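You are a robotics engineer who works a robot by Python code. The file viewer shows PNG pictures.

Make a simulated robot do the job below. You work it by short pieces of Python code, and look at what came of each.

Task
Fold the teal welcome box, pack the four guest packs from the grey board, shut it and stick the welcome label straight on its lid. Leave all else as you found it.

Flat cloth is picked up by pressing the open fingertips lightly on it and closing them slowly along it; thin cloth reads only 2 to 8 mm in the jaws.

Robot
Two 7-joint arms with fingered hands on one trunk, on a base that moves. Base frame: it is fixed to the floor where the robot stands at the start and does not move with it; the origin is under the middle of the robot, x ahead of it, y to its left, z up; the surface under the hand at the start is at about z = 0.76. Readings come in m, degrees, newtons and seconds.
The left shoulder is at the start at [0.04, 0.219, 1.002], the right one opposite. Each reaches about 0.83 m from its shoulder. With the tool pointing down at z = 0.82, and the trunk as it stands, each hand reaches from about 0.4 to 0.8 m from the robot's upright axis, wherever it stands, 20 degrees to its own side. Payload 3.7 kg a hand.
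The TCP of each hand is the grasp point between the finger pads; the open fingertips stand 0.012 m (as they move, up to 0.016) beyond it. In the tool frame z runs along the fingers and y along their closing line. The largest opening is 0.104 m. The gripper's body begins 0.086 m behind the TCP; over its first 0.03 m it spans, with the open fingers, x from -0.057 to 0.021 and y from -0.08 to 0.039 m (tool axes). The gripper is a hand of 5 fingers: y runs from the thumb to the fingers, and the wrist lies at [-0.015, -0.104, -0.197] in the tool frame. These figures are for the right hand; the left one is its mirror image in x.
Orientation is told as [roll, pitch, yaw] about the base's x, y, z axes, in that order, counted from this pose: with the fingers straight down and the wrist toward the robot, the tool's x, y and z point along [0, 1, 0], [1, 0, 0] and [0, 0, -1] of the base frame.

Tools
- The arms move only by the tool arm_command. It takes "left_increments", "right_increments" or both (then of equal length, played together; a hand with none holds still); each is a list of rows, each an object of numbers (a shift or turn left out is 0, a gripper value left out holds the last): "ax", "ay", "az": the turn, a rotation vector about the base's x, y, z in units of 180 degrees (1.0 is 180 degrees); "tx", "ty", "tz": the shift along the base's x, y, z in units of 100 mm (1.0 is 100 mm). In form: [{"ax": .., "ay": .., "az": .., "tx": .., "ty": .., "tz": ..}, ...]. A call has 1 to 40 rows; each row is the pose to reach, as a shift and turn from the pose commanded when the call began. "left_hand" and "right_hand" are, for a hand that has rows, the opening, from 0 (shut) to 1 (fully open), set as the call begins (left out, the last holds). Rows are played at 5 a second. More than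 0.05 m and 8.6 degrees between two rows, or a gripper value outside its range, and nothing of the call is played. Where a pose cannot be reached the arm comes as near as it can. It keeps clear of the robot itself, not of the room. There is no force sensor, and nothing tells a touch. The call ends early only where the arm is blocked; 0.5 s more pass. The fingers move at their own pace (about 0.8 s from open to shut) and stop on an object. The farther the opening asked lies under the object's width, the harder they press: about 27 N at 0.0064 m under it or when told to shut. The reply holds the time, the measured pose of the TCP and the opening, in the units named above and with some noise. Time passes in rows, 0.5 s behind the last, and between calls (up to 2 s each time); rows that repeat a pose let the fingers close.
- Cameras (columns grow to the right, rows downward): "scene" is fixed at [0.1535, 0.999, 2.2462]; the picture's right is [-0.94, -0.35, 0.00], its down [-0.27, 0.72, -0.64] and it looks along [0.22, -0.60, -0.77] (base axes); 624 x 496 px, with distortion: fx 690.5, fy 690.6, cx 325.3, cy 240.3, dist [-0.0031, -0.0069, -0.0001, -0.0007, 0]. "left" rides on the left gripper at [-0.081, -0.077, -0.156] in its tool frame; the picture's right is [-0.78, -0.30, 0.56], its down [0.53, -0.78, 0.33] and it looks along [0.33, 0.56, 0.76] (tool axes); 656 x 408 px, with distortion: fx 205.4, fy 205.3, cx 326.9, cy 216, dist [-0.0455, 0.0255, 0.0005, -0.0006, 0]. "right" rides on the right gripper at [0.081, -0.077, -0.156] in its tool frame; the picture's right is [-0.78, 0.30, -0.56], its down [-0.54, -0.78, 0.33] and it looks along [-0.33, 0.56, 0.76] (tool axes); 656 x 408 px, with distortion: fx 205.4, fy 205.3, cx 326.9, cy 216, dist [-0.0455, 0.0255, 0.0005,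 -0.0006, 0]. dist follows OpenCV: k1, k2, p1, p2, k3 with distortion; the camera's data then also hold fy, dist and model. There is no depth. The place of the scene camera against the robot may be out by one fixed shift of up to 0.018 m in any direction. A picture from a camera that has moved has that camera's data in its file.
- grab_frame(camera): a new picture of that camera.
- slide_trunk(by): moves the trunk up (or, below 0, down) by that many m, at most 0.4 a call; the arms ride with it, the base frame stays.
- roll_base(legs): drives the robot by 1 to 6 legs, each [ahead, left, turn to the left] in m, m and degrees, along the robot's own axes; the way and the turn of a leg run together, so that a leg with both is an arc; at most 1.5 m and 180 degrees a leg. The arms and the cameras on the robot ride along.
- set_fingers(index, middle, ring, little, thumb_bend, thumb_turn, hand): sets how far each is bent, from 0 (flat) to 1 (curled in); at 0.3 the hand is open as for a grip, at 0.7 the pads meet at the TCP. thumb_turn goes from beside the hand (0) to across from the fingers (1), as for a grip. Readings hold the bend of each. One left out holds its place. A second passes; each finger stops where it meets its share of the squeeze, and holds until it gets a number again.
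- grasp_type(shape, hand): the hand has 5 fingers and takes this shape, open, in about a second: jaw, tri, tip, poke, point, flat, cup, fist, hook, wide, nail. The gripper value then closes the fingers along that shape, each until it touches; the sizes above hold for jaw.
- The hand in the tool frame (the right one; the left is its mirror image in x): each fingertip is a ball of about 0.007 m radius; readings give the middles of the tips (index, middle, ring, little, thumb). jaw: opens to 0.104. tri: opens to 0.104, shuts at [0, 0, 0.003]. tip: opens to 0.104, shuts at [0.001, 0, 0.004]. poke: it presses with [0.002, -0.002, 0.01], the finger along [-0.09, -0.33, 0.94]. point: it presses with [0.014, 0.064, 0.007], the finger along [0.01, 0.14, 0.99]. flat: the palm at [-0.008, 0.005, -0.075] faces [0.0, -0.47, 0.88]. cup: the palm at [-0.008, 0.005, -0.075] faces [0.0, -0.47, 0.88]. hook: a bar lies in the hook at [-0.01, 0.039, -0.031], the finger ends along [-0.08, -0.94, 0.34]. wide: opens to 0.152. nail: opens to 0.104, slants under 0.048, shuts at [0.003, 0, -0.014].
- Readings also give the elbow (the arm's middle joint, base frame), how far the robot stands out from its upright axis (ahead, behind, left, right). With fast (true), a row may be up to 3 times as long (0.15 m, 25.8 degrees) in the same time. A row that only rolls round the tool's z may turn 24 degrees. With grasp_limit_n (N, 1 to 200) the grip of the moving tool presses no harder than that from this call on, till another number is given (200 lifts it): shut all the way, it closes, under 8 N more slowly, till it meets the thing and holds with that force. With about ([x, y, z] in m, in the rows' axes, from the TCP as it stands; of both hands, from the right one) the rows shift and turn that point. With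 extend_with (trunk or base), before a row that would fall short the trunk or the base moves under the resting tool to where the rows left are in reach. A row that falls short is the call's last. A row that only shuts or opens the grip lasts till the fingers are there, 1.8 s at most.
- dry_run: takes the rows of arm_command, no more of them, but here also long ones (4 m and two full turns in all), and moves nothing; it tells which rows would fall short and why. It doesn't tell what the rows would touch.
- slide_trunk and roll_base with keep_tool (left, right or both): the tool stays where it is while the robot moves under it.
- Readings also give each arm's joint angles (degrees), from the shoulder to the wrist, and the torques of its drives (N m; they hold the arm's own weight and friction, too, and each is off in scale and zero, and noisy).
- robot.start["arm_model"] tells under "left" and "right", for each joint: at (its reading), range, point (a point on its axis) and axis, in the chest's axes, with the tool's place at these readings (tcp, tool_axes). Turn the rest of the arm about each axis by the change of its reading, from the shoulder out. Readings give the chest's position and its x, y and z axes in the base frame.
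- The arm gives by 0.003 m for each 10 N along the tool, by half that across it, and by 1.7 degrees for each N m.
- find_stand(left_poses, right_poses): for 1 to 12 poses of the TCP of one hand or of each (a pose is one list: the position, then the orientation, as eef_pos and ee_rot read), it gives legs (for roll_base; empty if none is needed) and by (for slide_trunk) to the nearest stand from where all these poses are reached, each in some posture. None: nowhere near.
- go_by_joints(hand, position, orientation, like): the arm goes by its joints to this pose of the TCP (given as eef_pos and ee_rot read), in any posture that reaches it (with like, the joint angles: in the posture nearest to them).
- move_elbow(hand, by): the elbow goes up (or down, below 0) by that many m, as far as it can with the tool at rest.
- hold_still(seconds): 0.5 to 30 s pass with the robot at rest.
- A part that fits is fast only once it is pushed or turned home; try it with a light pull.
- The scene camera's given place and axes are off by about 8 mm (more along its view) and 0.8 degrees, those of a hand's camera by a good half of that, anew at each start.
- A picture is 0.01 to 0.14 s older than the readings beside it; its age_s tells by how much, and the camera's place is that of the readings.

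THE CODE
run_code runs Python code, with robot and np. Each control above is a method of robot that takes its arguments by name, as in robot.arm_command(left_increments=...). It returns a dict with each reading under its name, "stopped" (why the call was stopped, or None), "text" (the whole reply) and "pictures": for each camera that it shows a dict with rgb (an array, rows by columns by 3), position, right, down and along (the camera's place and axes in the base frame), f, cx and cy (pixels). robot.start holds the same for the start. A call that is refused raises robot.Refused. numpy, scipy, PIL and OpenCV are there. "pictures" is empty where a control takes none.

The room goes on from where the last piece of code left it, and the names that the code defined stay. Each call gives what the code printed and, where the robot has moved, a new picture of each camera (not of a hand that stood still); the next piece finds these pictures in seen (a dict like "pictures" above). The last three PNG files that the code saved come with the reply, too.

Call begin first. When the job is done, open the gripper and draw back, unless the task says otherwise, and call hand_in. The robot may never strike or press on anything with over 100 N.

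Request:
begin()

```text
The code runs in /workdir/runs/start0.
time: 0.0
left_eef_pos: [0.4246, -0.0314, 1.0558]
left_ee_rot: [0.1, 0.0, 0.0]
left_opening: 0.1036
left_shape: jaw
left_bend: [0.3, 0.3, 0.3, 0.3, 0.3, 0.97]
left_fingertips: [[-0.0061, 0.0577, 0.0029], [0.0113, 0.0593, 0.0033], [0.0279, 0.0599, -0.0007], [0.0433, 0.0567, -0.019], [-0.0001, -0.0593, 0.0018]]
left_joint angles: [109.4, 7.8, -62.6, 94.8, 73.0, -115.2, 78.9]
left_joint torques: [14.22, 1.95, 4.28, -0.01, -0.56, 0.18, 0.07]
left_elbow: [0.3352, 0.2456, 1.1141]
right_eef_pos: [0.372, -0.4588, 0.9552]
right_ee_rot: [0.1, 0.0, 0.0]
right_opening: 0.1038
right_shape: jaw
right_bend: [0.3, 0.3, 0.3, 0.3, 0.3, 0.97]
right_fingertips: [[0.0059, 0.0583, 0.0029], [-0.0117, 0.0583, 0.0041], [-0.028, 0.0586, 0.0007], [-0.0429, 0.0571, -0.0188], [0.0, -0.0584, 0.0021]]
right_joint angles: [34.5, 117.3, -23.4, 112.8, 108.7, -57.3, 12.0]
right_joint torques: [3.48, 9.53, 6.22, -1.52, -0.04, 0.83, -0.03]
right_elbow: [-0.0233, -0.5016, 1.1259]
trunk travel left (down, up): [-0.239, 0.232]
robot x, y, heading: [-0.0021, -0.0003, -0.0]
stands out: [0.501, 0.423, 0.307, 0.576]
chest position: [0.0005, -0.0026, 1.0012]
chest axes: [[1.0, 0.0, -0.0004], [0.0, 1.0, 0.0021], [0.0004, -0.0021, 1.0]]
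at 0 s; pictures: scene, right, left
```

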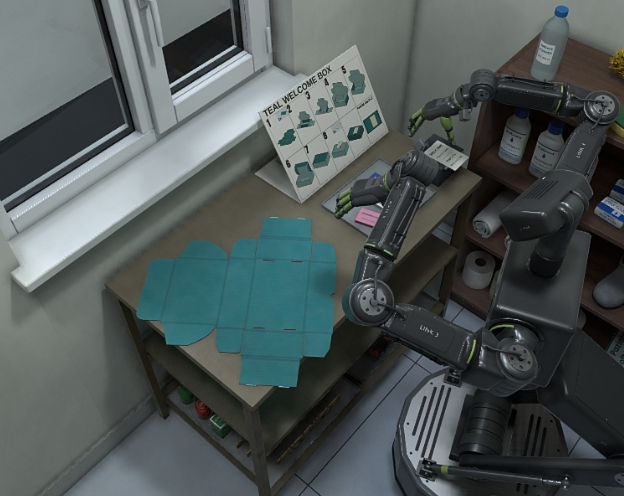

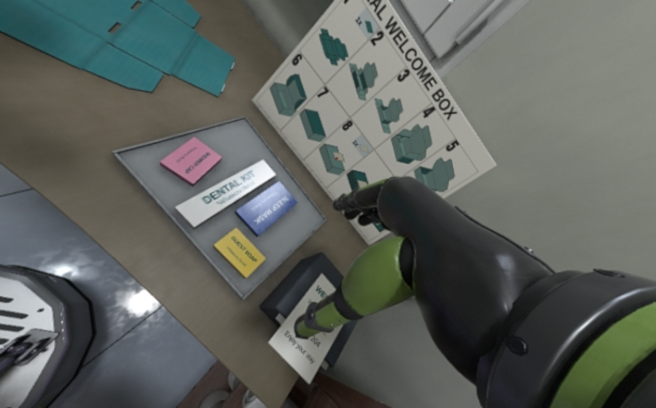

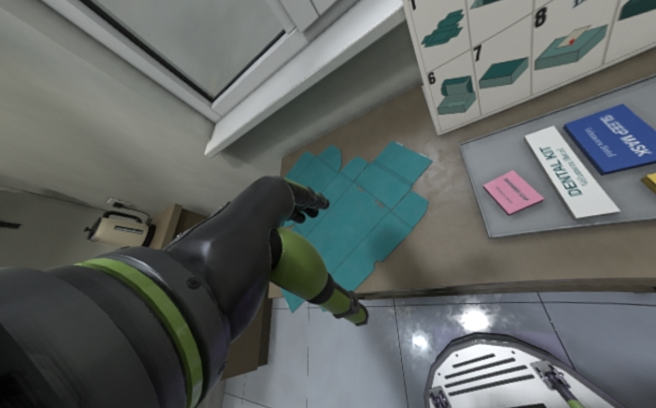

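```python
import numpy as np, cv2
from PIL import Image
s=robot.start
print(s.keys())
for k,v in s.items():
    if k not in('pictures','text'): print(k,v)
for k,p in s['pictures'].items():
    print(k,{a:b for a,b in p.items() if a!='rgb'})
def save(img,name,scale=1,crop=None):
    if crop is not None:
        x0,y0,x1,y1=crop; img=img[y0:y1,x0:x1]
    if scale!=1: img=cv2.resize(img,None,fx=scale,fy=scale,interpolation=cv2.INTER_CUBIC)
    Image.fromarray(img).save(name)
save(s['pictures']['scene']['rgb'],'a.png',5,(240,35,420,215))
save(s['pictures']['scene']['rgb'],'b.png',4,(110,190,360,410))
save(s['pictures']['right']['rgb'],'c.png',4,(240,0,510,250))
```

```text
dict_keys(['stopped', 'text', 'time', 'left_eef_pos', 'left_ee_rot', 'left_opening', 'left_shape', 'left_bend', 'left_fingertips', 'left_joint angles', 'left_joint torques', 'left_elbow', 'right_eef_pos', 'right_ee_rot', 'right_opening', 'right_shape', 'right_bend', 'right_fingertips', 'right_joint angles', 'right_joint torques', 'right_elbow', 'trunk travel left (down, up)', 'robot x, y, heading', 'stands out', 'chest position', 'chest axes', 'pictures', 'arm_model'])
stopped None
time 0.0
left_eef_pos [0.4246, -0.0314, 1.0558]
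left_ee_rot [0.1, 0.0, 0.0]
left_opening 0.1036
left_shape jaw
left_bend [0.3, 0.3, 0.3, 0.3, 0.3, 0.97]
left_fingertips [[-0.0061, 0.0577, 0.0029], [0.0113, 0.0593, 0.0033], [0.0279, 0.0599, -0.0007], [0.0433, 0.0567, -0.019], [-0.0001, -0.0593, 0.0018]]
left_joint angles [109.4, 7.8, -62.6, 94.8, 73.0, -115.2, 78.9]
left_joint torques [14.22, 1.95, 4.28, -0.01, -0.56, 0.18, 0.07]
left_elbow [0.3352, 0.2456, 1.1141]
right_eef_pos [0.372, -0.4588, 0.9552]
right_ee_rot [0.1, 0.0, 0.0]
right_opening 0.1038
right_shape jaw
right_bend [0.3, 0.3, 0.3, 0.3, 0.3, 0.97]
right_fingertips [[0.0059, 0.0583, 0.0029], [-0.0117, 0.0583, 0.0041], [-0.028, 0.0586, 0.0007], [-0.0429, 0.0571, -0.0188], [0.0, -0.0584, 0.0021]]
right_joint angles [34.5, 117.3, -23.4, 112.8, 108.7, -57.3, 12.0]
right_joint torques [3.48, 9.53, 6.22, -1.52, -0.04, 0.83, -0.03]
right_elbow [-0.0233, -0.5016, 1.1259]
trunk travel left (down, up) [-0.239, 0.232]
robot x, y, heading [-0.0021, -0.0003, -0.0]
stands out [0.501, 0.423, 0.307, 0.576]
chest position [0.0005, -0.0026, 1.0012]
chest axes [[1.0, 0.0, -0.0004], [0.0, 1.0, 0.0021], [0.0004, -0.0021, 1.0]]
arm_model {'left': {'at': [109.39, 7.83, -62.58, 94.83, 73.0, -115.17, 78.93], 'range': [[-66.0, 170.0], [-23.0, 147.0], [-147.0, 147.0], [2.0, 144.0], [-164.0, 164.0], [-115.0, 115.0], [-172.0, 172.0]], 'point': [[0.0396, 0.1527, 0.0003], [0.0396, 0.2213, 0.0001], [0.1285, 0.2343, 0.0314], [0.3352, 0.2471, 0.114], [0.3428, 0.1653, 0.1633], [0.3194, -0.0113, 0.2523], [0.3525, -0.0114, 0.2083]], 'axis': [[0.0, -1.0, 0.0021], [-0.3323, 0.002, 0.9432], [-0.9344, -0.137, -0.329], [0.3542, -0.4579, -0.8154], [0.1174, 0.8868, -0.447], [-0.7837, -0.1937, -0.5902], [-0.602, 0.0026, 0.7985]], 'slides': [False, False, False, False, False, False, False], 'tcp': [0.4239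, -0.0269, 0.0551], 'tool_axes': [[0.0001, 1.0, -0.0032], [1.0, -0.0001, 0.0002], [0.0002, -0.0032, -1.0]]}, 'right': {'at': [34.46, 117.34, -23.4, 112.8, 108.74, -57.32, 12.02], 'range': [[-66.0, 170.0], [-23.0, 147.0], [-147.0, 147.0], [2.0, 144.0], [-164.0, 164.0], [-115.0, 115.0], [-172.0, 172.0]], 'point': [[0.0396, -0.1485, 0.0009], [0.0396, -0.217, 0.0011], [0.0149, -0.3015, 0.0373], [-0.0237, -0.5022, 0.1263], [0.0709, -0.5034, 0.1411], [0.2665, -0.4684, 0.1538], [0.2996, -0.4685, 0.1099]], 'axis': [[0.0, -1.0, 0.0021], [-0.8243, -0.0012, -0.5662], [-0.26, -0.8875, 0.3804], [-0.1342, 0.4233, 0.896], [0.9823, 0.1762, 0.0639], [0.167, -0.9776, 0.1283], [0.602, -0.002, -0.7985]], 'slides': [False, False, False, False, False, False, False], 'tcp': [0.371, -0.4539, -0.0435], 'tool_axes': [[-0.0006, 1.0, -0.003], [1.0, 0.0006, 0.0002], [0.0002, -0.003, -1.0]]}}
scene {'position': array([0.1535, 0.999 , 2.2462]), 'right': array([-0.9365, -0.3507,  0.    ]), 'down': array([-0.2698,  0.7205, -0.6389]), 'along': array([ 0.224 , -0.5983, -0.7693]), 'f': 690.5, 'cx': 325.3, 'cy': 240.3, 'fy': 690.6, 'dist': array([-0.0031, -0.0069, -0.0001, -0.0007,  0.    ]), 'model': 'radial', 'age_s': 0.026}
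right {'position': array([ 0.2946, -0.3764,  1.1111]), 'right': array([ 0.2962, -0.7765,  0.5561]), 'down': array([-0.7769, -0.5346, -0.3327]), 'along': array([ 0.5557, -0.3335, -0.7616]), 'f': 205.4, 'cx': 326.9, 'cy': 216.0, 'fy': 205.3, 'dist': array([-0.0455,  0.0255,  0.0005, -0.0006,  0.    ]), 'model': 'radial', 'age_s': 0.028}
left {'position': array([ 0.3477, -0.1135,  1.2117]), 'right': array([-0.2962, -0.7763, -0.5565]), 'down': array([-0.7773,  0.5346, -0.332 ]), 'along': array([ 0.5552,  0.3342, -0.7616]), 'f': 205.4, 'cx': 326.9, 'cy': 216.0, 'fy': 205.3, 'dist': array([-0.0455,  0.0255,  0.0005, -0.0006,  0.    ]), 'model': 'radial', 'age_s': 0.05}
at 0 s; pictures: a.png, b.png, c.png
```

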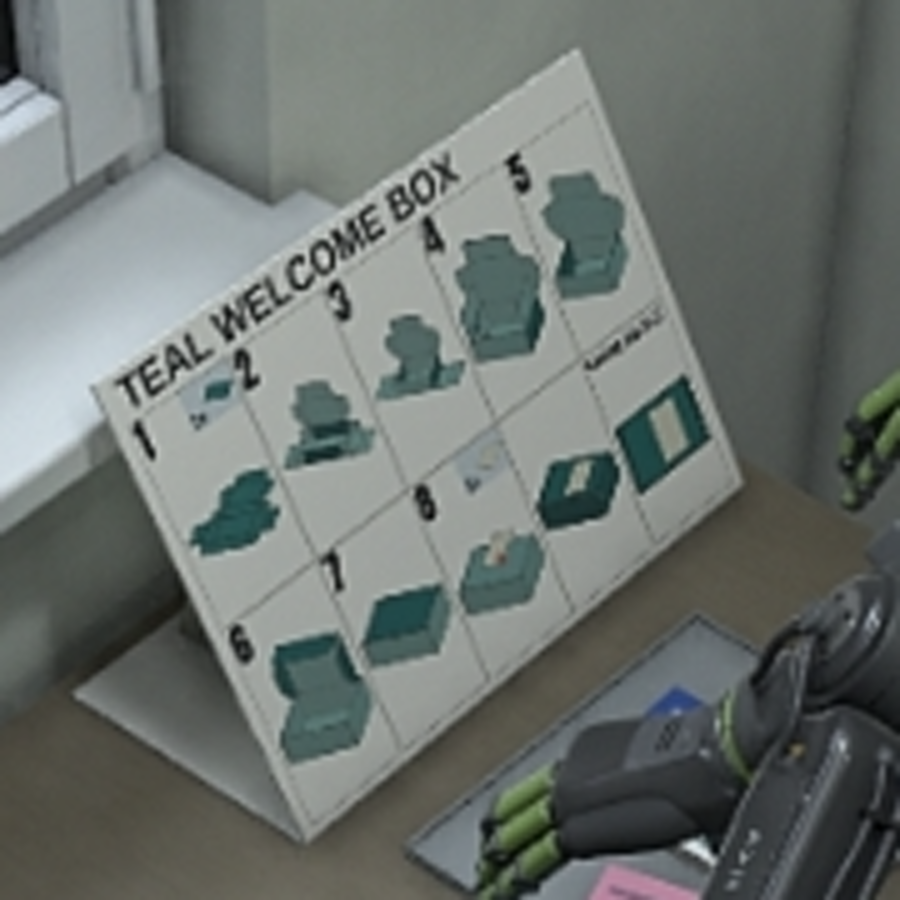

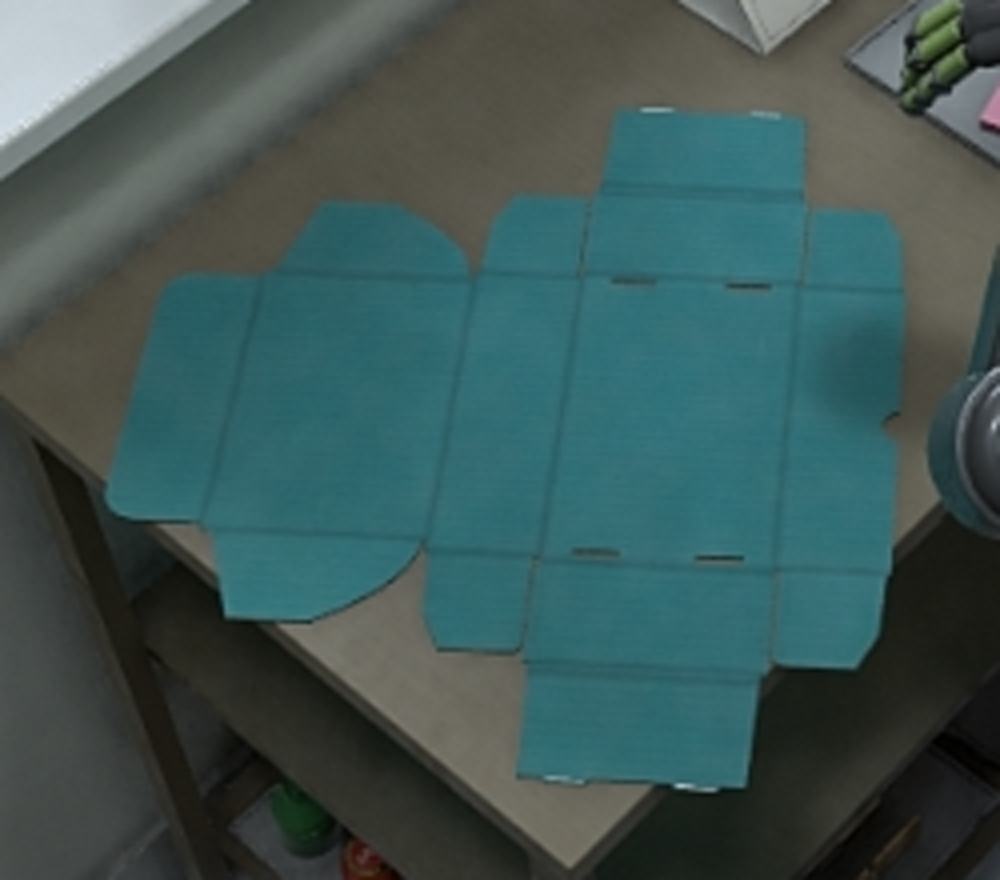

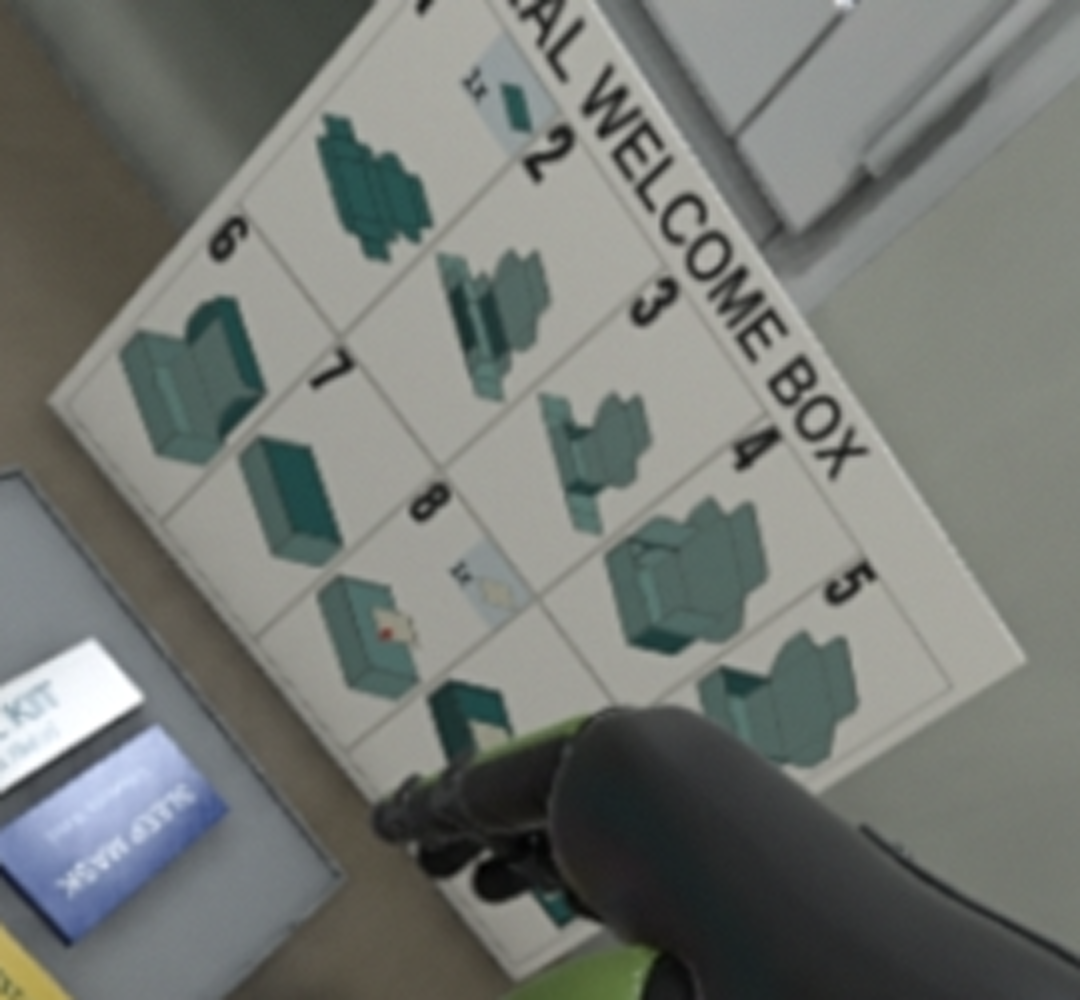

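```python
from scipy.spatial.transform import Rotation as Rot
import time
def camR(p): return np.array([p['right'],p['down'],p['along']])
def K(p): return np.array([[p['f'],0,p['cx']],[0,p.get('fy',p['f']),p['cy']],[0,0,1.]])
def proj(p,P):
    P=np.atleast_2d(np.array(P,float)); c=(P-p['position'])@camR(p).T
    z=np.maximum(c[:,2],1e-4); x=c[:,0]/z;y=c[:,1]/z
    k1,k2,p1,p2,k3=p['dist']; r2=x*x+y*y
    d=1+k1*r2+k2*r2*r2+k3*r2**3
    xd=x*d+2*p1*x*y+p2*(r2+2*x*x); yd=y*d+p1*(r2+2*y*y)+2*p2*x*y
    out=np.stack([p['f']*xd+p['cx'],p['fy']*yd+p['cy']],1)
    out[c[:,2]<1e-3]=-1e4
    return out
def ray(p,uv):
    uv=np.array(uv,float).reshape(-1,1,2)
    n=cv2.undistortPointsIter(uv,K(p),np.array(p['dist'],float),None,None,(cv2.TERM_CRITERIA_COUNT|cv2.TERM_CRITERIA_EPS,100,1e-9)).reshape(-1,2)
    d=np.c_[n,np.ones(len(n))]@camR(p)
    return d/np.linalg.norm(d,axis=1,keepdims=True)
def onz(p,uv,z):
    d=ray(p,uv); t=(z-p['position'][2])/d[:,2]
    return p['position']+d*t[:,None]
def tri(obs):
    A=np.zeros((3,3));b=np.zeros(3)
    for p,uv in obs:
        d=ray(p,uv)[0];M=np.eye(3)-np.outer(d,d);A+=M;b+=M@p['position']
    X=np.linalg.solve(A,b)
    return X,[np.round(proj(p,X)[0]-np.array(uv),1) for p,uv in obs]
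def ortho(p,z,xr,yr,res=0.001,grid=0.05,name=None):
    # picture up = +x, left = +y
    xs=np.arange(xr[1],xr[0],-res); ys=np.arange(yr[1],yr[0],-res)
    X,Y=np.meshgrid(xs,ys,indexing='ij')
    uv=proj(p,np.stack([X.ravel(),Y.ravel(),np.full(X.size,z)],1)).astype(np.float32)
    img=cv2.remap(p['rgb'],uv[:,0].reshape(X.shape),uv[:,1].reshape(X.shape),cv2.INTER_CUBIC)
    img=np.ascontiguousarray(img)
    if grid:
        ov=img.copy()
        for x in np.arange(np.ceil(xr[0]/grid)*grid,xr[1],grid):
            r=int(round((xr[1]-x)/res)); cv2.line(ov,(0,r),(img.shape[1],r),(255,255,0),1); cv2.putText(img,'%.2f'%x,(2,r-2),0,0.4,(255,255,0),1);cv2.putText(ov,'%.2f'%x,(2,r-2),0,0.4,(255,255,0),1)
        for y in np.arange(np.ceil(yr[0]/grid)*grid,yr[1],grid):
            c=int(round((yr[1]-y)/res)); cv2.line(ov,(c,0),(c,img.shape[0]),(255,255,0),1); cv2.putText(img,'%.2f'%y,(c+2,12),0,0.4,(255,255,0),1);cv2.putText(ov,'%.2f'%y,(c+2,12),0,0.4,(255,255,0),1)
        img=cv2.addWeighted(img,0.75,ov,0.25,0)
    if name: Image.fromarray(img).save(name)
    return img
P0=s['pictures']
ortho(P0['scene'],0.76,(0.15,0.95),(-0.65,0.65),0.001,name='a.png')
ortho(P0['left'],0.76,(0.15,0.95),(-0.65,0.65),0.001,name='b.png')
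ortho(P0['right'],0.76,(0.15,0.95),(-0.65,0.65),0.001,name='c.png')
```

```text
at 0 s; pictures: a.png, b.png, c.png
```

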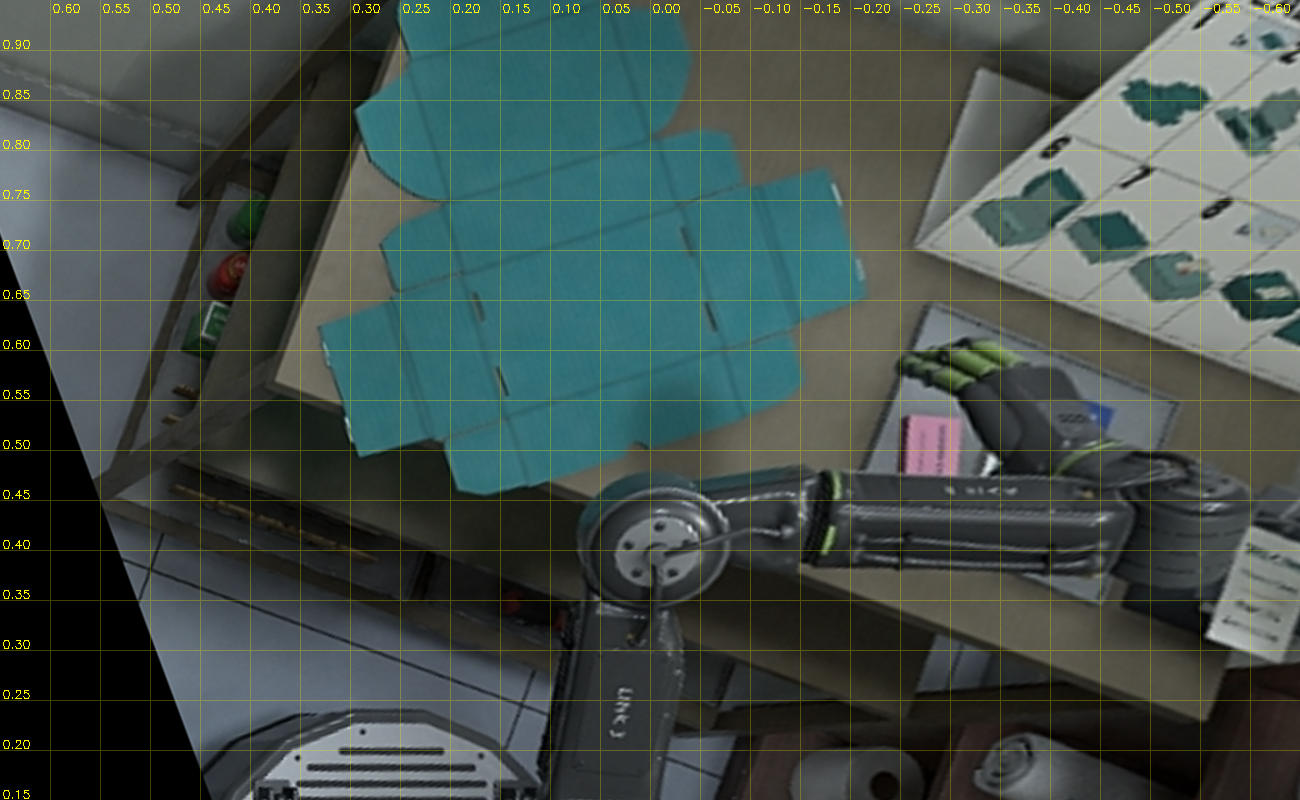

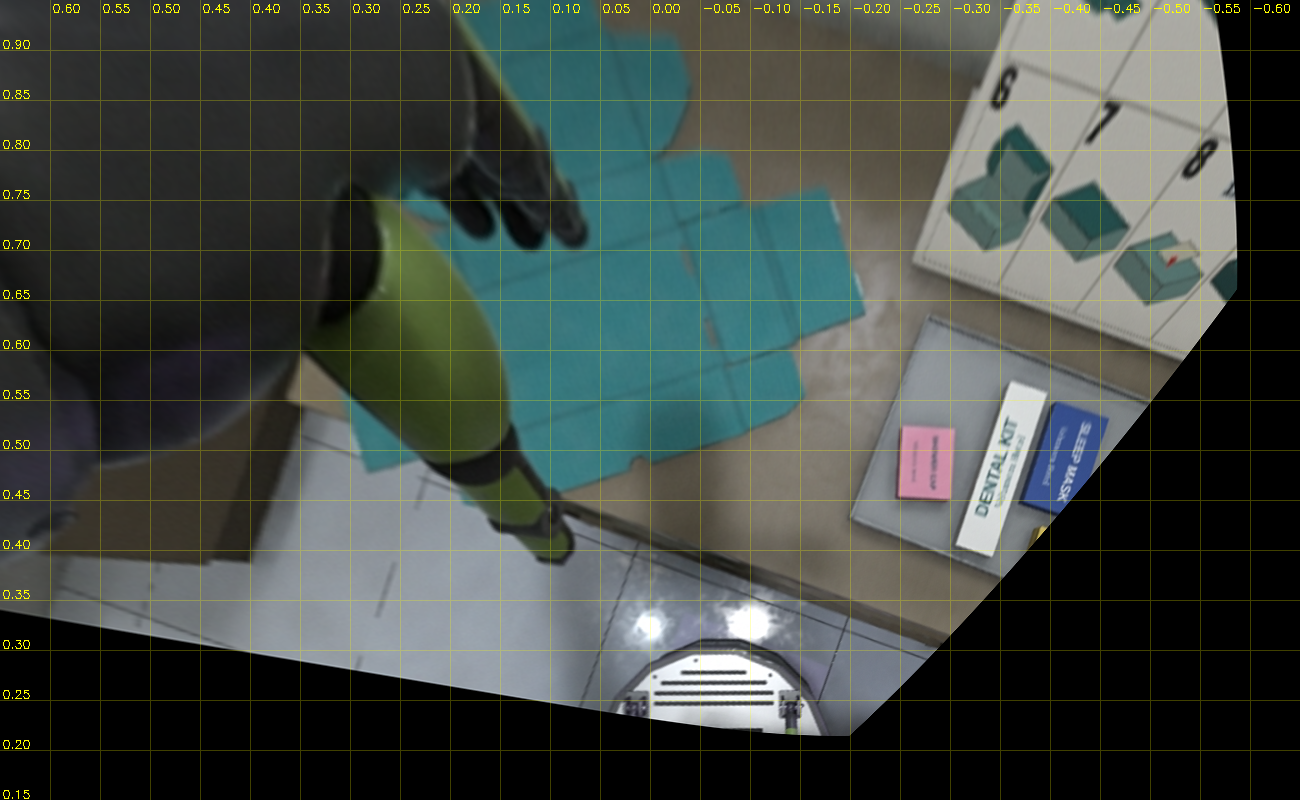

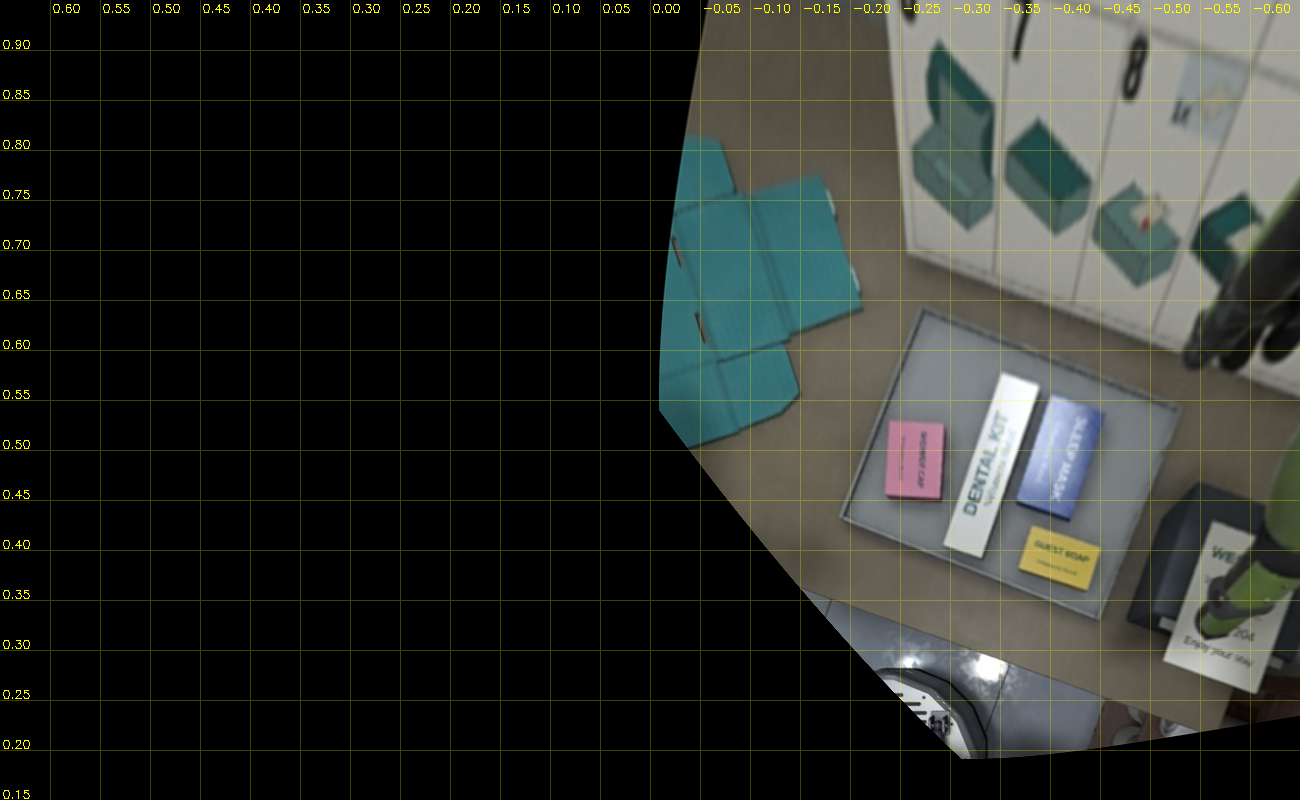

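```python
R0=np.array([[0,1,0],[1,0,0],[0,0,-1.]]).T
def rpy2R(r): return Rot.from_euler('xyz',r,degrees=True).as_matrix()@R0
def R2rpy(R): return Rot.from_matrix(R@R0.T).as_euler('xyz',degrees=True)
def Rx(a): return Rot.from_euler('x',a,degrees=True).as_matrix()
def Ry(a): return Rot.from_euler('y',a,degrees=True).as_matrix()
def Rz(a): return Rot.from_euler('z',a,degrees=True).as_matrix()
def Rax(ax,a):
    ax=np.array(ax,float); return Rot.from_rotvec(ax/np.linalg.norm(ax)*np.radians(a)).as_matrix()
class St: pass
G=St(); G.last=s; G.cmd={}
def meas(h,r=None):
    r=r or G.last
    return np.array(r[h+'_eef_pos']),rpy2R(r[h+'_ee_rot'])
def sync(h=None):
    for k in ([h] if h else ['left','right']): G.cmd[k]=meas(k)
sync()
def interp(p0,Ra,p1,Rb,step=0.03,astep=7.0,nmin=1):
    rv=Rot.from_matrix(Rb@Ra.T).as_rotvec()
    n=int(max(nmin,np.ceil(np.linalg.norm(p1-p0)/step),np.ceil(np.degrees(np.linalg.norm(rv))/astep)))
    return [(p0+(p1-p0)*t,Rot.from_rotvec(rv*t).as_matrix()@Ra) for t in np.arange(1,n+1)/n]
def path(h,wps,step=0.03,astep=7.0):
    p,R=G.cmd[h]; out=[]
    for w in wps:
        q,Q=w[0],w[1]
        q=p if q is None else np.array(q,float); Q=R if Q is None else Q
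        out+=interp(p,R,q,Q,w[2] if len(w)>2 else step,astep); p,R=q,Q
    return out
def rows(h,poses):
    p,R=G.cmd[h]; o=[]
    for q,Q in poses:
        rv=Rot.from_matrix(Q@R.T).as_rotvec()/np.pi; t=(q-p)*10
        o.append(dict(ax=float(rv[0]),ay=float(rv[1]),az=float(rv[2]),tx=float(t[0]),ty=float(t[1]),tz=float(t[2])))
    return o
def status(r=None,hs=('left','right')):
    r=r or G.last
    for h in hs:
        p,R=meas(h,r); e=p-G.cmd[h][0]; er=np.degrees(Rot.from_matrix(R@G.cmd[h][1].T).as_rotvec())
        print(h,'pos',np.round(p,4),'rpy',r[h+'_ee_rot'],'err mm',np.round(e*1000,1),'deg',np.round(er,1),'open',r[h+'_opening'],'j',r[h+'_joint angles'])
def play(L=None,Rr=None,lh=None,rh=None,verbose=True,**kw):
    n=max(len(L or []),len(Rr or []))
    if L: L=L+[L[-1]]*(n-len(L))
    if Rr: Rr=Rr+[Rr[-1]]*(n-len(Rr))
    for i in range(0,n,40):
        a=dict(kw)
        if L:
            a['left_increments']=rows('left',L[i:i+40])
            if lh is not None and i==0:a['left_hand']=lh
        if Rr:
            a['right_increments']=rows('right',Rr[i:i+40])
            if rh is not None and i==0:a['right_hand']=rh
        r=robot.arm_command(**a); G.last=r
        if L: G.cmd['left']=L[i:i+40][-1]
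        if Rr: G.cmd['right']=Rr[i:i+40][-1]
        if r['stopped']:
            print('STOPPED',r['stopped']); status()
            if L: sync('left')
            if Rr: sync('right')
            return r
    if verbose: status(hs=[h for h,x in(('left',L),('right',Rr)) if x])
    return r
def go(h,wps,step=0.03,astep=7.0,g=None,**kw):
    P=path(h,wps,step,astep)
    return play(L=P,lh=g,**kw) if h=='left' else play(Rr=P,rh=g,**kw)
def dry(h,wps):
    P=[]; p,R=G.cmd[h]
    for w in wps:
        q=p if w[0] is None else np.array(w[0],float); Q=R if w[1] is None else w[1]
        P+=interp(p,R,q,Q,0.1,30); p,R=q,Q
    r=robot.dry_run(**{h+'_increments':rows(h,P)}); print(r['text']); return r
CAMT={'right':(np.array([0.081,-0.077,-0.156]),None),'left':(np.array([-0.081,-0.077,-0.156]),None)}
for h in('left','right'):
    p,R=meas(h,s); c=P0[h]
    CAMT[h]=(R.T@(c['position']-p),camR(c)@R)
    print(h,np.round(CAMT[h][0],4),np.round(CAMT[h][1],3))
# card corners
sc=P0['scene']
for n,o in dict(bl=[(sc,(240+306/5,35+841/5)),(P0['right'],(240+48/4,402/4)),(P0['left'],(437,134))],br=[(sc,(240+745/5,35+483/5)),(P0['right'],(240+516/4,978/4))],tr=[(sc,(240+578/5,35+48/5)),(P0['right'],(240+1026/4,660/4))]).items(): print(n,tri(o))
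print(s['text'])
```

```text
left [-0.0818 -0.0769 -0.156 ] [[-0.777 -0.296  0.555]
 [ 0.534 -0.777  0.333]
 [ 0.333  0.555  0.762]]
right [ 0.0827 -0.0774 -0.1558] [[-0.776  0.296 -0.557]
 [-0.535 -0.777  0.332]
 [-0.335  0.556  0.761]]
bl (array([ 0.69688873, -0.26142141,  0.76046261]), [array([1.2, 1. ]), array([1. , 0.5]), array([-1.5, -1. ])])
br (array([ 0.55778942, -0.66979045,  0.74929472]), [array([-0.1, -0.7]), array([-0.9,  0.2])])
tr (array([ 0.69125406, -0.70806671,  1.02536735]), [array([ 1.2, -1.7]), array([-3.6, -0.8])])
time: 0.0
left_eef_pos: [0.4246, -0.0314, 1.0558]
left_ee_rot: [0.1, 0.0, 0.0]
left_opening: 0.1036
left_shape: jaw
left_bend: [0.3, 0.3, 0.3, 0.3, 0.3, 0.97]
left_fingertips: [[-0.0061, 0.0577, 0.0029], [0.0113, 0.0593, 0.0033], [0.0279, 0.0599, -0.0007], [0.0433, 0.0567, -0.019], [-0.0001, -0.0593, 0.0018]]
left_joint angles: [109.4, 7.8, -62.6, 94.8, 73.0, -115.2, 78.9]
left_joint torques: [14.22, 1.95, 4.28, -0.01, -0.56, 0.18, 0.07]
left_elbow: [0.3352, 0.2456, 1.1141]
right_eef_pos: [0.372, -0.4588, 0.9552]
right_ee_rot: [0.1, 0.0, 0.0]
right_opening: 0.1038
right_shape: jaw
right_bend: [0.3, 0.3, 0.3, 0.3, 0.3, 0.97]
right_fingertips: [[0.0059, 0.0583, 0.0029], [-0.0117, 0.0583, 0.0041], [-0.028, 0.0586, 0.0007], [-0.0429, 0.0571, -0.0188], [0.0, -0.0584, 0.0021]]
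right_joint angles: [34.5, 117.3, -23.4, 112.8, 108.7, -57.3, 12.0]
right_joint torques: [3.48, 9.53, 6.22, -1.52, -0.04, 0.83, -0.03]
right_elbow: [-0.0233, -0.5016, 1.1259]
trunk travel left (down, up): [-0.239, 0.232]
robot x, y, heading: [-0.0021, -0.0003, -0.0]
stands out: [0.501, 0.423, 0.307, 0.576]
chest position: [0.0005, -0.0026, 1.0012]
chest axes: [[1.0, 0.0, -0.0004], [0.0, 1.0, 0.0021], [0.0004, -0.0021, 1.0]]
at 0 s; pictures: none, as the robot has not moved
```

```python
def view(p,target,fov=50,size=1000,up=(0,0,1),name=None,aspect=1.0):
    a=np.array(target,float)-p['position'];a/=np.linalg.norm(a)
    r=np.cross(a,up);r/=np.linalg.norm(r);d=np.cross(a,r)
    t=np.tan(np.radians(fov/2));u=np.linspace(-t,t,size);v=np.linspace(-t*aspect,t*aspect,int(size*aspect));U,V=np.meshgrid(u,v)
    P=p['position']+a+U.reshape(-1,1)*r+V.reshape(-1,1)*d
    uv=proj(p,P).astype(np.float32)
    img=cv2.remap(p['rgb'],uv[:,0].reshape(U.shape),uv[:,1].reshape(U.shape),cv2.INTER_CUBIC)
    if name: Image.fromarray(img).save(name)
    return img
def plane(p,o,ex,ey,w,h,res=0.0005,name=None):
    u=np.arange(0,w,res);v=np.arange(0,h,res);U,V=np.meshgrid(u,v)
    P=np.array(o)+U.reshape(-1,1)*np.array(ex)+V.reshape(-1,1)*np.array(ey)
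    uv=proj(p,P).astype(np.float32)
    img=cv2.remap(p['rgb'],uv[:,0].reshape(U.shape),uv[:,1].reshape(U.shape),cv2.INTER_CUBIC)
    if name: Image.fromarray(img).save(name)
    return img
dry('right',[((0.48,-0.47,0.955),rpy2R([0,0,-20])),((0.52,-0.50,0.91),rpy2R([0,-10,-45]))])
r=go('right',[((0.48,-0.47,0.955),rpy2R([0,0,-20])),((0.52,-0.50,0.91),rpy2R([0,-10,-45]))])
print(r['text'])
bl=np.array([0.697,-0.261,0.757]);br=np.array([0.558,-0.67,0.757]);tr=np.array([0.685,-0.713,1.025])
ex=(br-bl)/np.linalg.norm(br-bl);ey=(br-tr)/np.linalg.norm(br-tr)
cardo=bl+(tr-br)-0.01*ex-0.01*ey
plane(r['pictures']['right'],cardo,ex,ey,0.45,0.32,0.00033,'a.png')
```

```text
every row is in reach
right fingertips at the last pose, as now bent (base frame): [[0.564, -0.535, 0.919], [0.553, -0.547, 0.918], [0.541, -0.559, 0.922], [0.526, -0.566, 0.94], [0.479, -0.457, 0.899]]
right pos [ 0.5186 -0.4978  0.9119] rpy [-0.2, -9.9, -44.9] err mm [-1.4  2.2  1.9] deg [-0.1  0.2  0.1] open 0.1036 j [-21.8, 134.2, 4.4, 99.4, 76.7, -48.8, 86.6]
time: 2.9
left_eef_pos: [0.4248, -0.0313, 1.0558]
left_ee_rot: [0.1, 0.1, 0.0]
left_opening: 0.1036
left_shape: jaw
left_bend: [0.3, 0.3, 0.3, 0.3, 0.3, 0.97]
left_fingertips: [[-0.0061, 0.0577, 0.0029], [0.0113, 0.0593, 0.0033], [0.0279, 0.0599, -0.0007], [0.0433, 0.0567, -0.019], [-0.0001, -0.0593, 0.0018]]
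left_joint angles: [109.4, 7.7, -62.6, 94.8, 73.0, -115.2, 79.0]
left_joint torques: [13.95, 1.19, 4.1, -0.07, -0.55, 0.17, -0.01]
left_elbow: [0.3361, 0.242, 1.1172]
right_eef_pos: [0.5186, -0.4978, 0.9119]
right_ee_rot: [-0.2, -9.9, -44.9]
right_opening: 0.1036
right_shape: jaw
right_bend: [0.3, 0.3, 0.3, 0.3, 0.3, 0.97]
right_fingertips: [[0.0059, 0.0583, 0.0029], [-0.0117, 0.0583, 0.0041], [-0.028, 0.0586, 0.0007], [-0.0429, 0.0571, -0.0188], [0.0, -0.0584, 0.0021]]
right_joint angles: [-21.8, 134.2, 4.4, 99.4, 76.7, -48.8, 86.6]
right_joint torques: [10.27, 8.27, 4.36, -2.52, -0.64, 0.01, 0.03]
right_elbow: [0.1432, -0.4466, 1.2022]
right joints allow a turn about the tool's z of: [110.0, -140.0]
trunk travel left (down, up): [-0.239, 0.232]
robot x, y, heading: [-0.0021, -0.0003, -0.0]
stands out: [0.575, 0.423, 0.307, 0.577]
chest position: [0.0018, -0.0025, 1.0027]
chest axes: [[1.0, 0.0, -0.0012], [0.0, 1.0, 0.0018], [0.0012, -0.0018, 1.0]]
Traceback (most recent call last):
  File "code4", line 24, in <module>
    plane(r['pictures']['right'],cardo,ex,ey,0.45,0.32,0.00033,'a.png')
          ~~~~~~~~~~~~~^^^^^^^^^
KeyError: 'right'
at 3 s; pictures: scene, right
```

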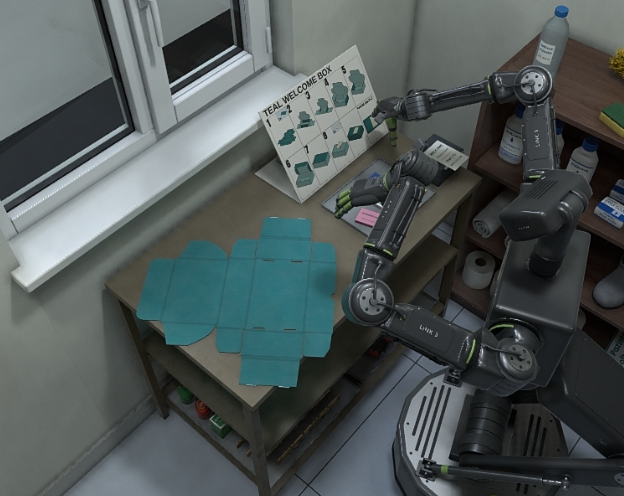

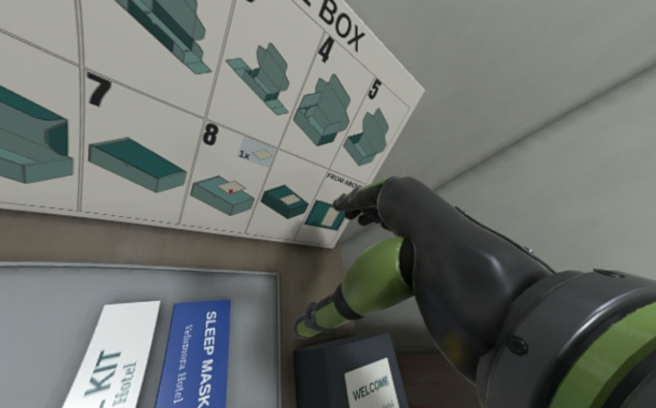

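```python
def grab(c):
    r=robot.grab_frame(camera=c)
    return r['pictures'][c]
LOG=[]
p1=seen['right'];LOG.append(('right',p1,G.last))
plane(p1,cardo,ex,ey,0.45,0.32,0.00033,'a.png')
r=go('right',[((0.49,-0.57,0.93),rpy2R([0,-15,-50]))])
p2=grab('right');LOG.append(('right',p2,G.last))
plane(p2,cardo,ex,ey,0.45,0.32,0.00033,'b.png')
```

```text
right pos [ 0.4902 -0.5695  0.9318] rpy [-0.1, -14.8, -49.8] err mm [0.2 0.5 1.8] deg [0.1 0.2 0.2] open 0.1036 j [-12.4, 128.8, -4.2, 98.8, 69.8, -49.5, 86.1]
at 4 s; pictures: scene, right, a.png, b.png
```

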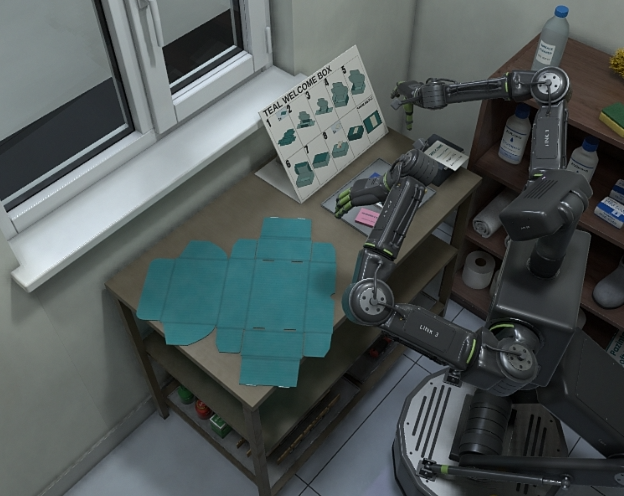

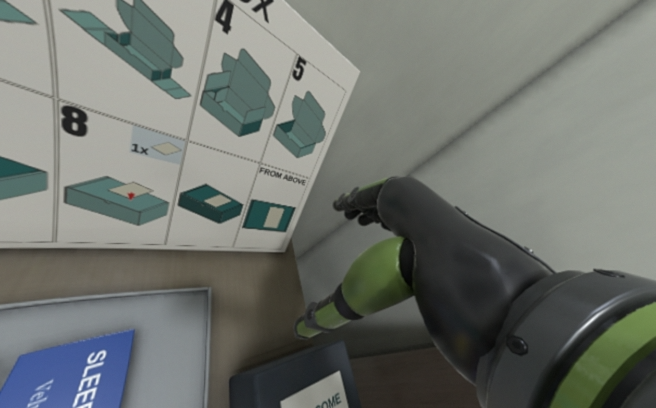

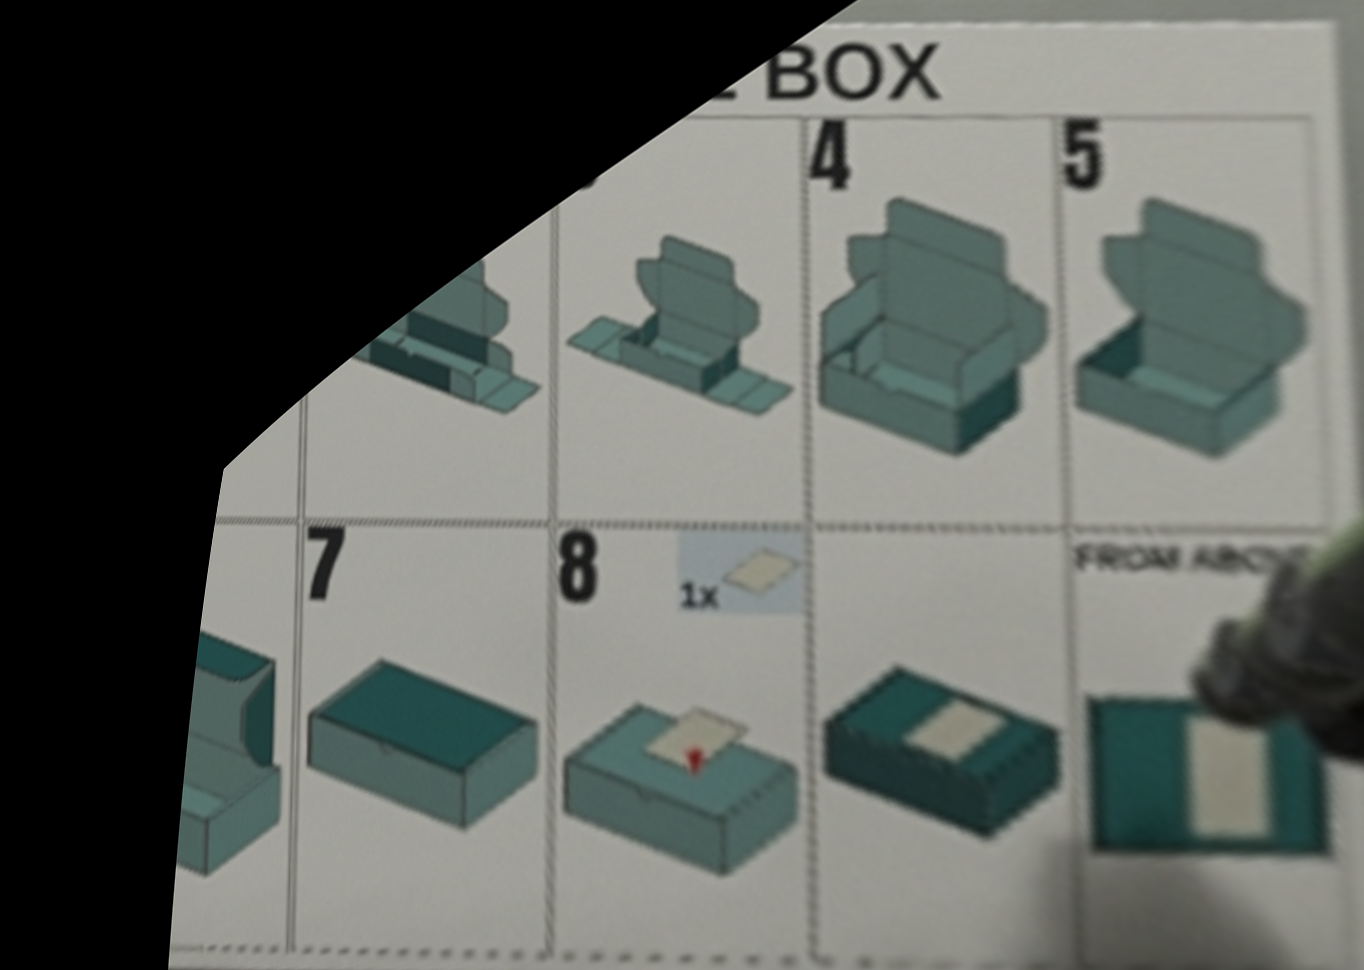

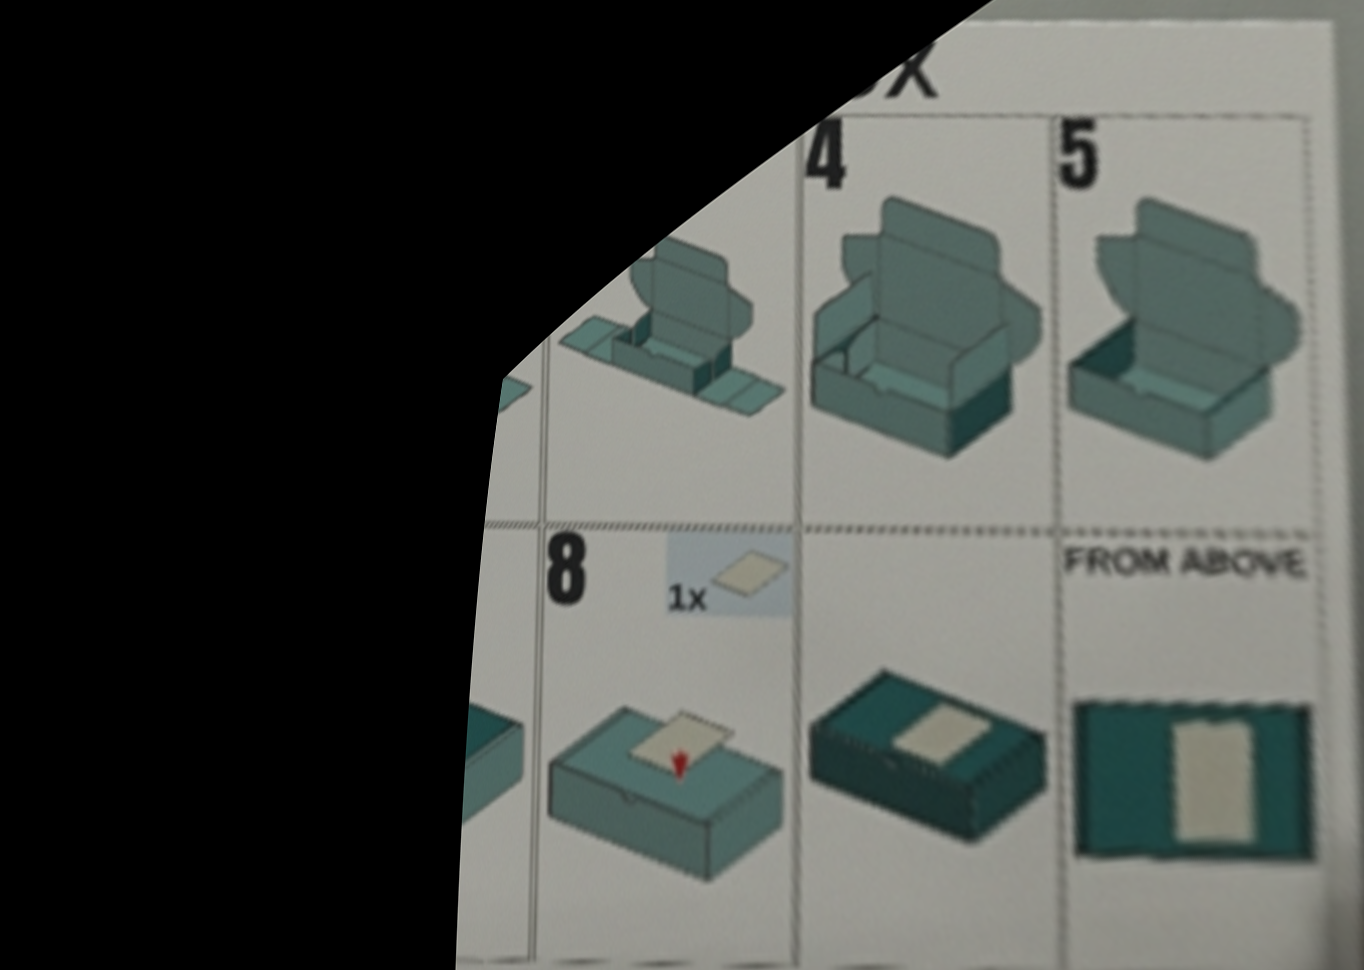

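```python
r=go('right',[((0.47,-0.45,0.97),rpy2R([0,-25,-20]))])
p3=grab('right');LOG.append(('right',p3,G.last))
plane(p3,cardo,ex,ey,0.45,0.32,0.00033,'a.png')
dry('right',[((0.45,-0.6,0.97),rpy2R([0,0,-30]))])
r=go('right',[((0.45,-0.6,0.97),rpy2R([0,0,-30]))])
p4=grab('right');LOG.append(('right',p4,G.last))
save(p4['rgb'],'b.png',2)
save(grab('scene')['rgb'],'c.png',6,(340,110,500,240))
```

```text
right pos [ 0.4693 -0.4505  0.9719] rpy [-0.3, -25.2, -20.0] err mm [-0.7 -0.5  1.9] deg [-0.3 -0.1 -0.1] open 0.1036 j [11.6, 124.9, -12.7, 122.4, 54.2, -39.1, 81.7]
every row is in reach
right fingertips at the last pose, as now bent (base frame): [[0.503, -0.622, 0.968], [0.495, -0.637, 0.967], [0.487, -0.652, 0.971], [0.477, -0.664, 0.99], [0.398, -0.569, 0.969]]
right pos [ 0.4492 -0.5951  0.9725] rpy [0.3, 0.2, -29.9] err mm [-0.8  4.9  2.5] deg [0.4 0.  0.1] open 0.1036 j [-2.1, 124.7, -7.7, 81.4, 112.2, -51.9, 23.5]
at 7 s; pictures: scene, right, a.png, b.png, c.png
```

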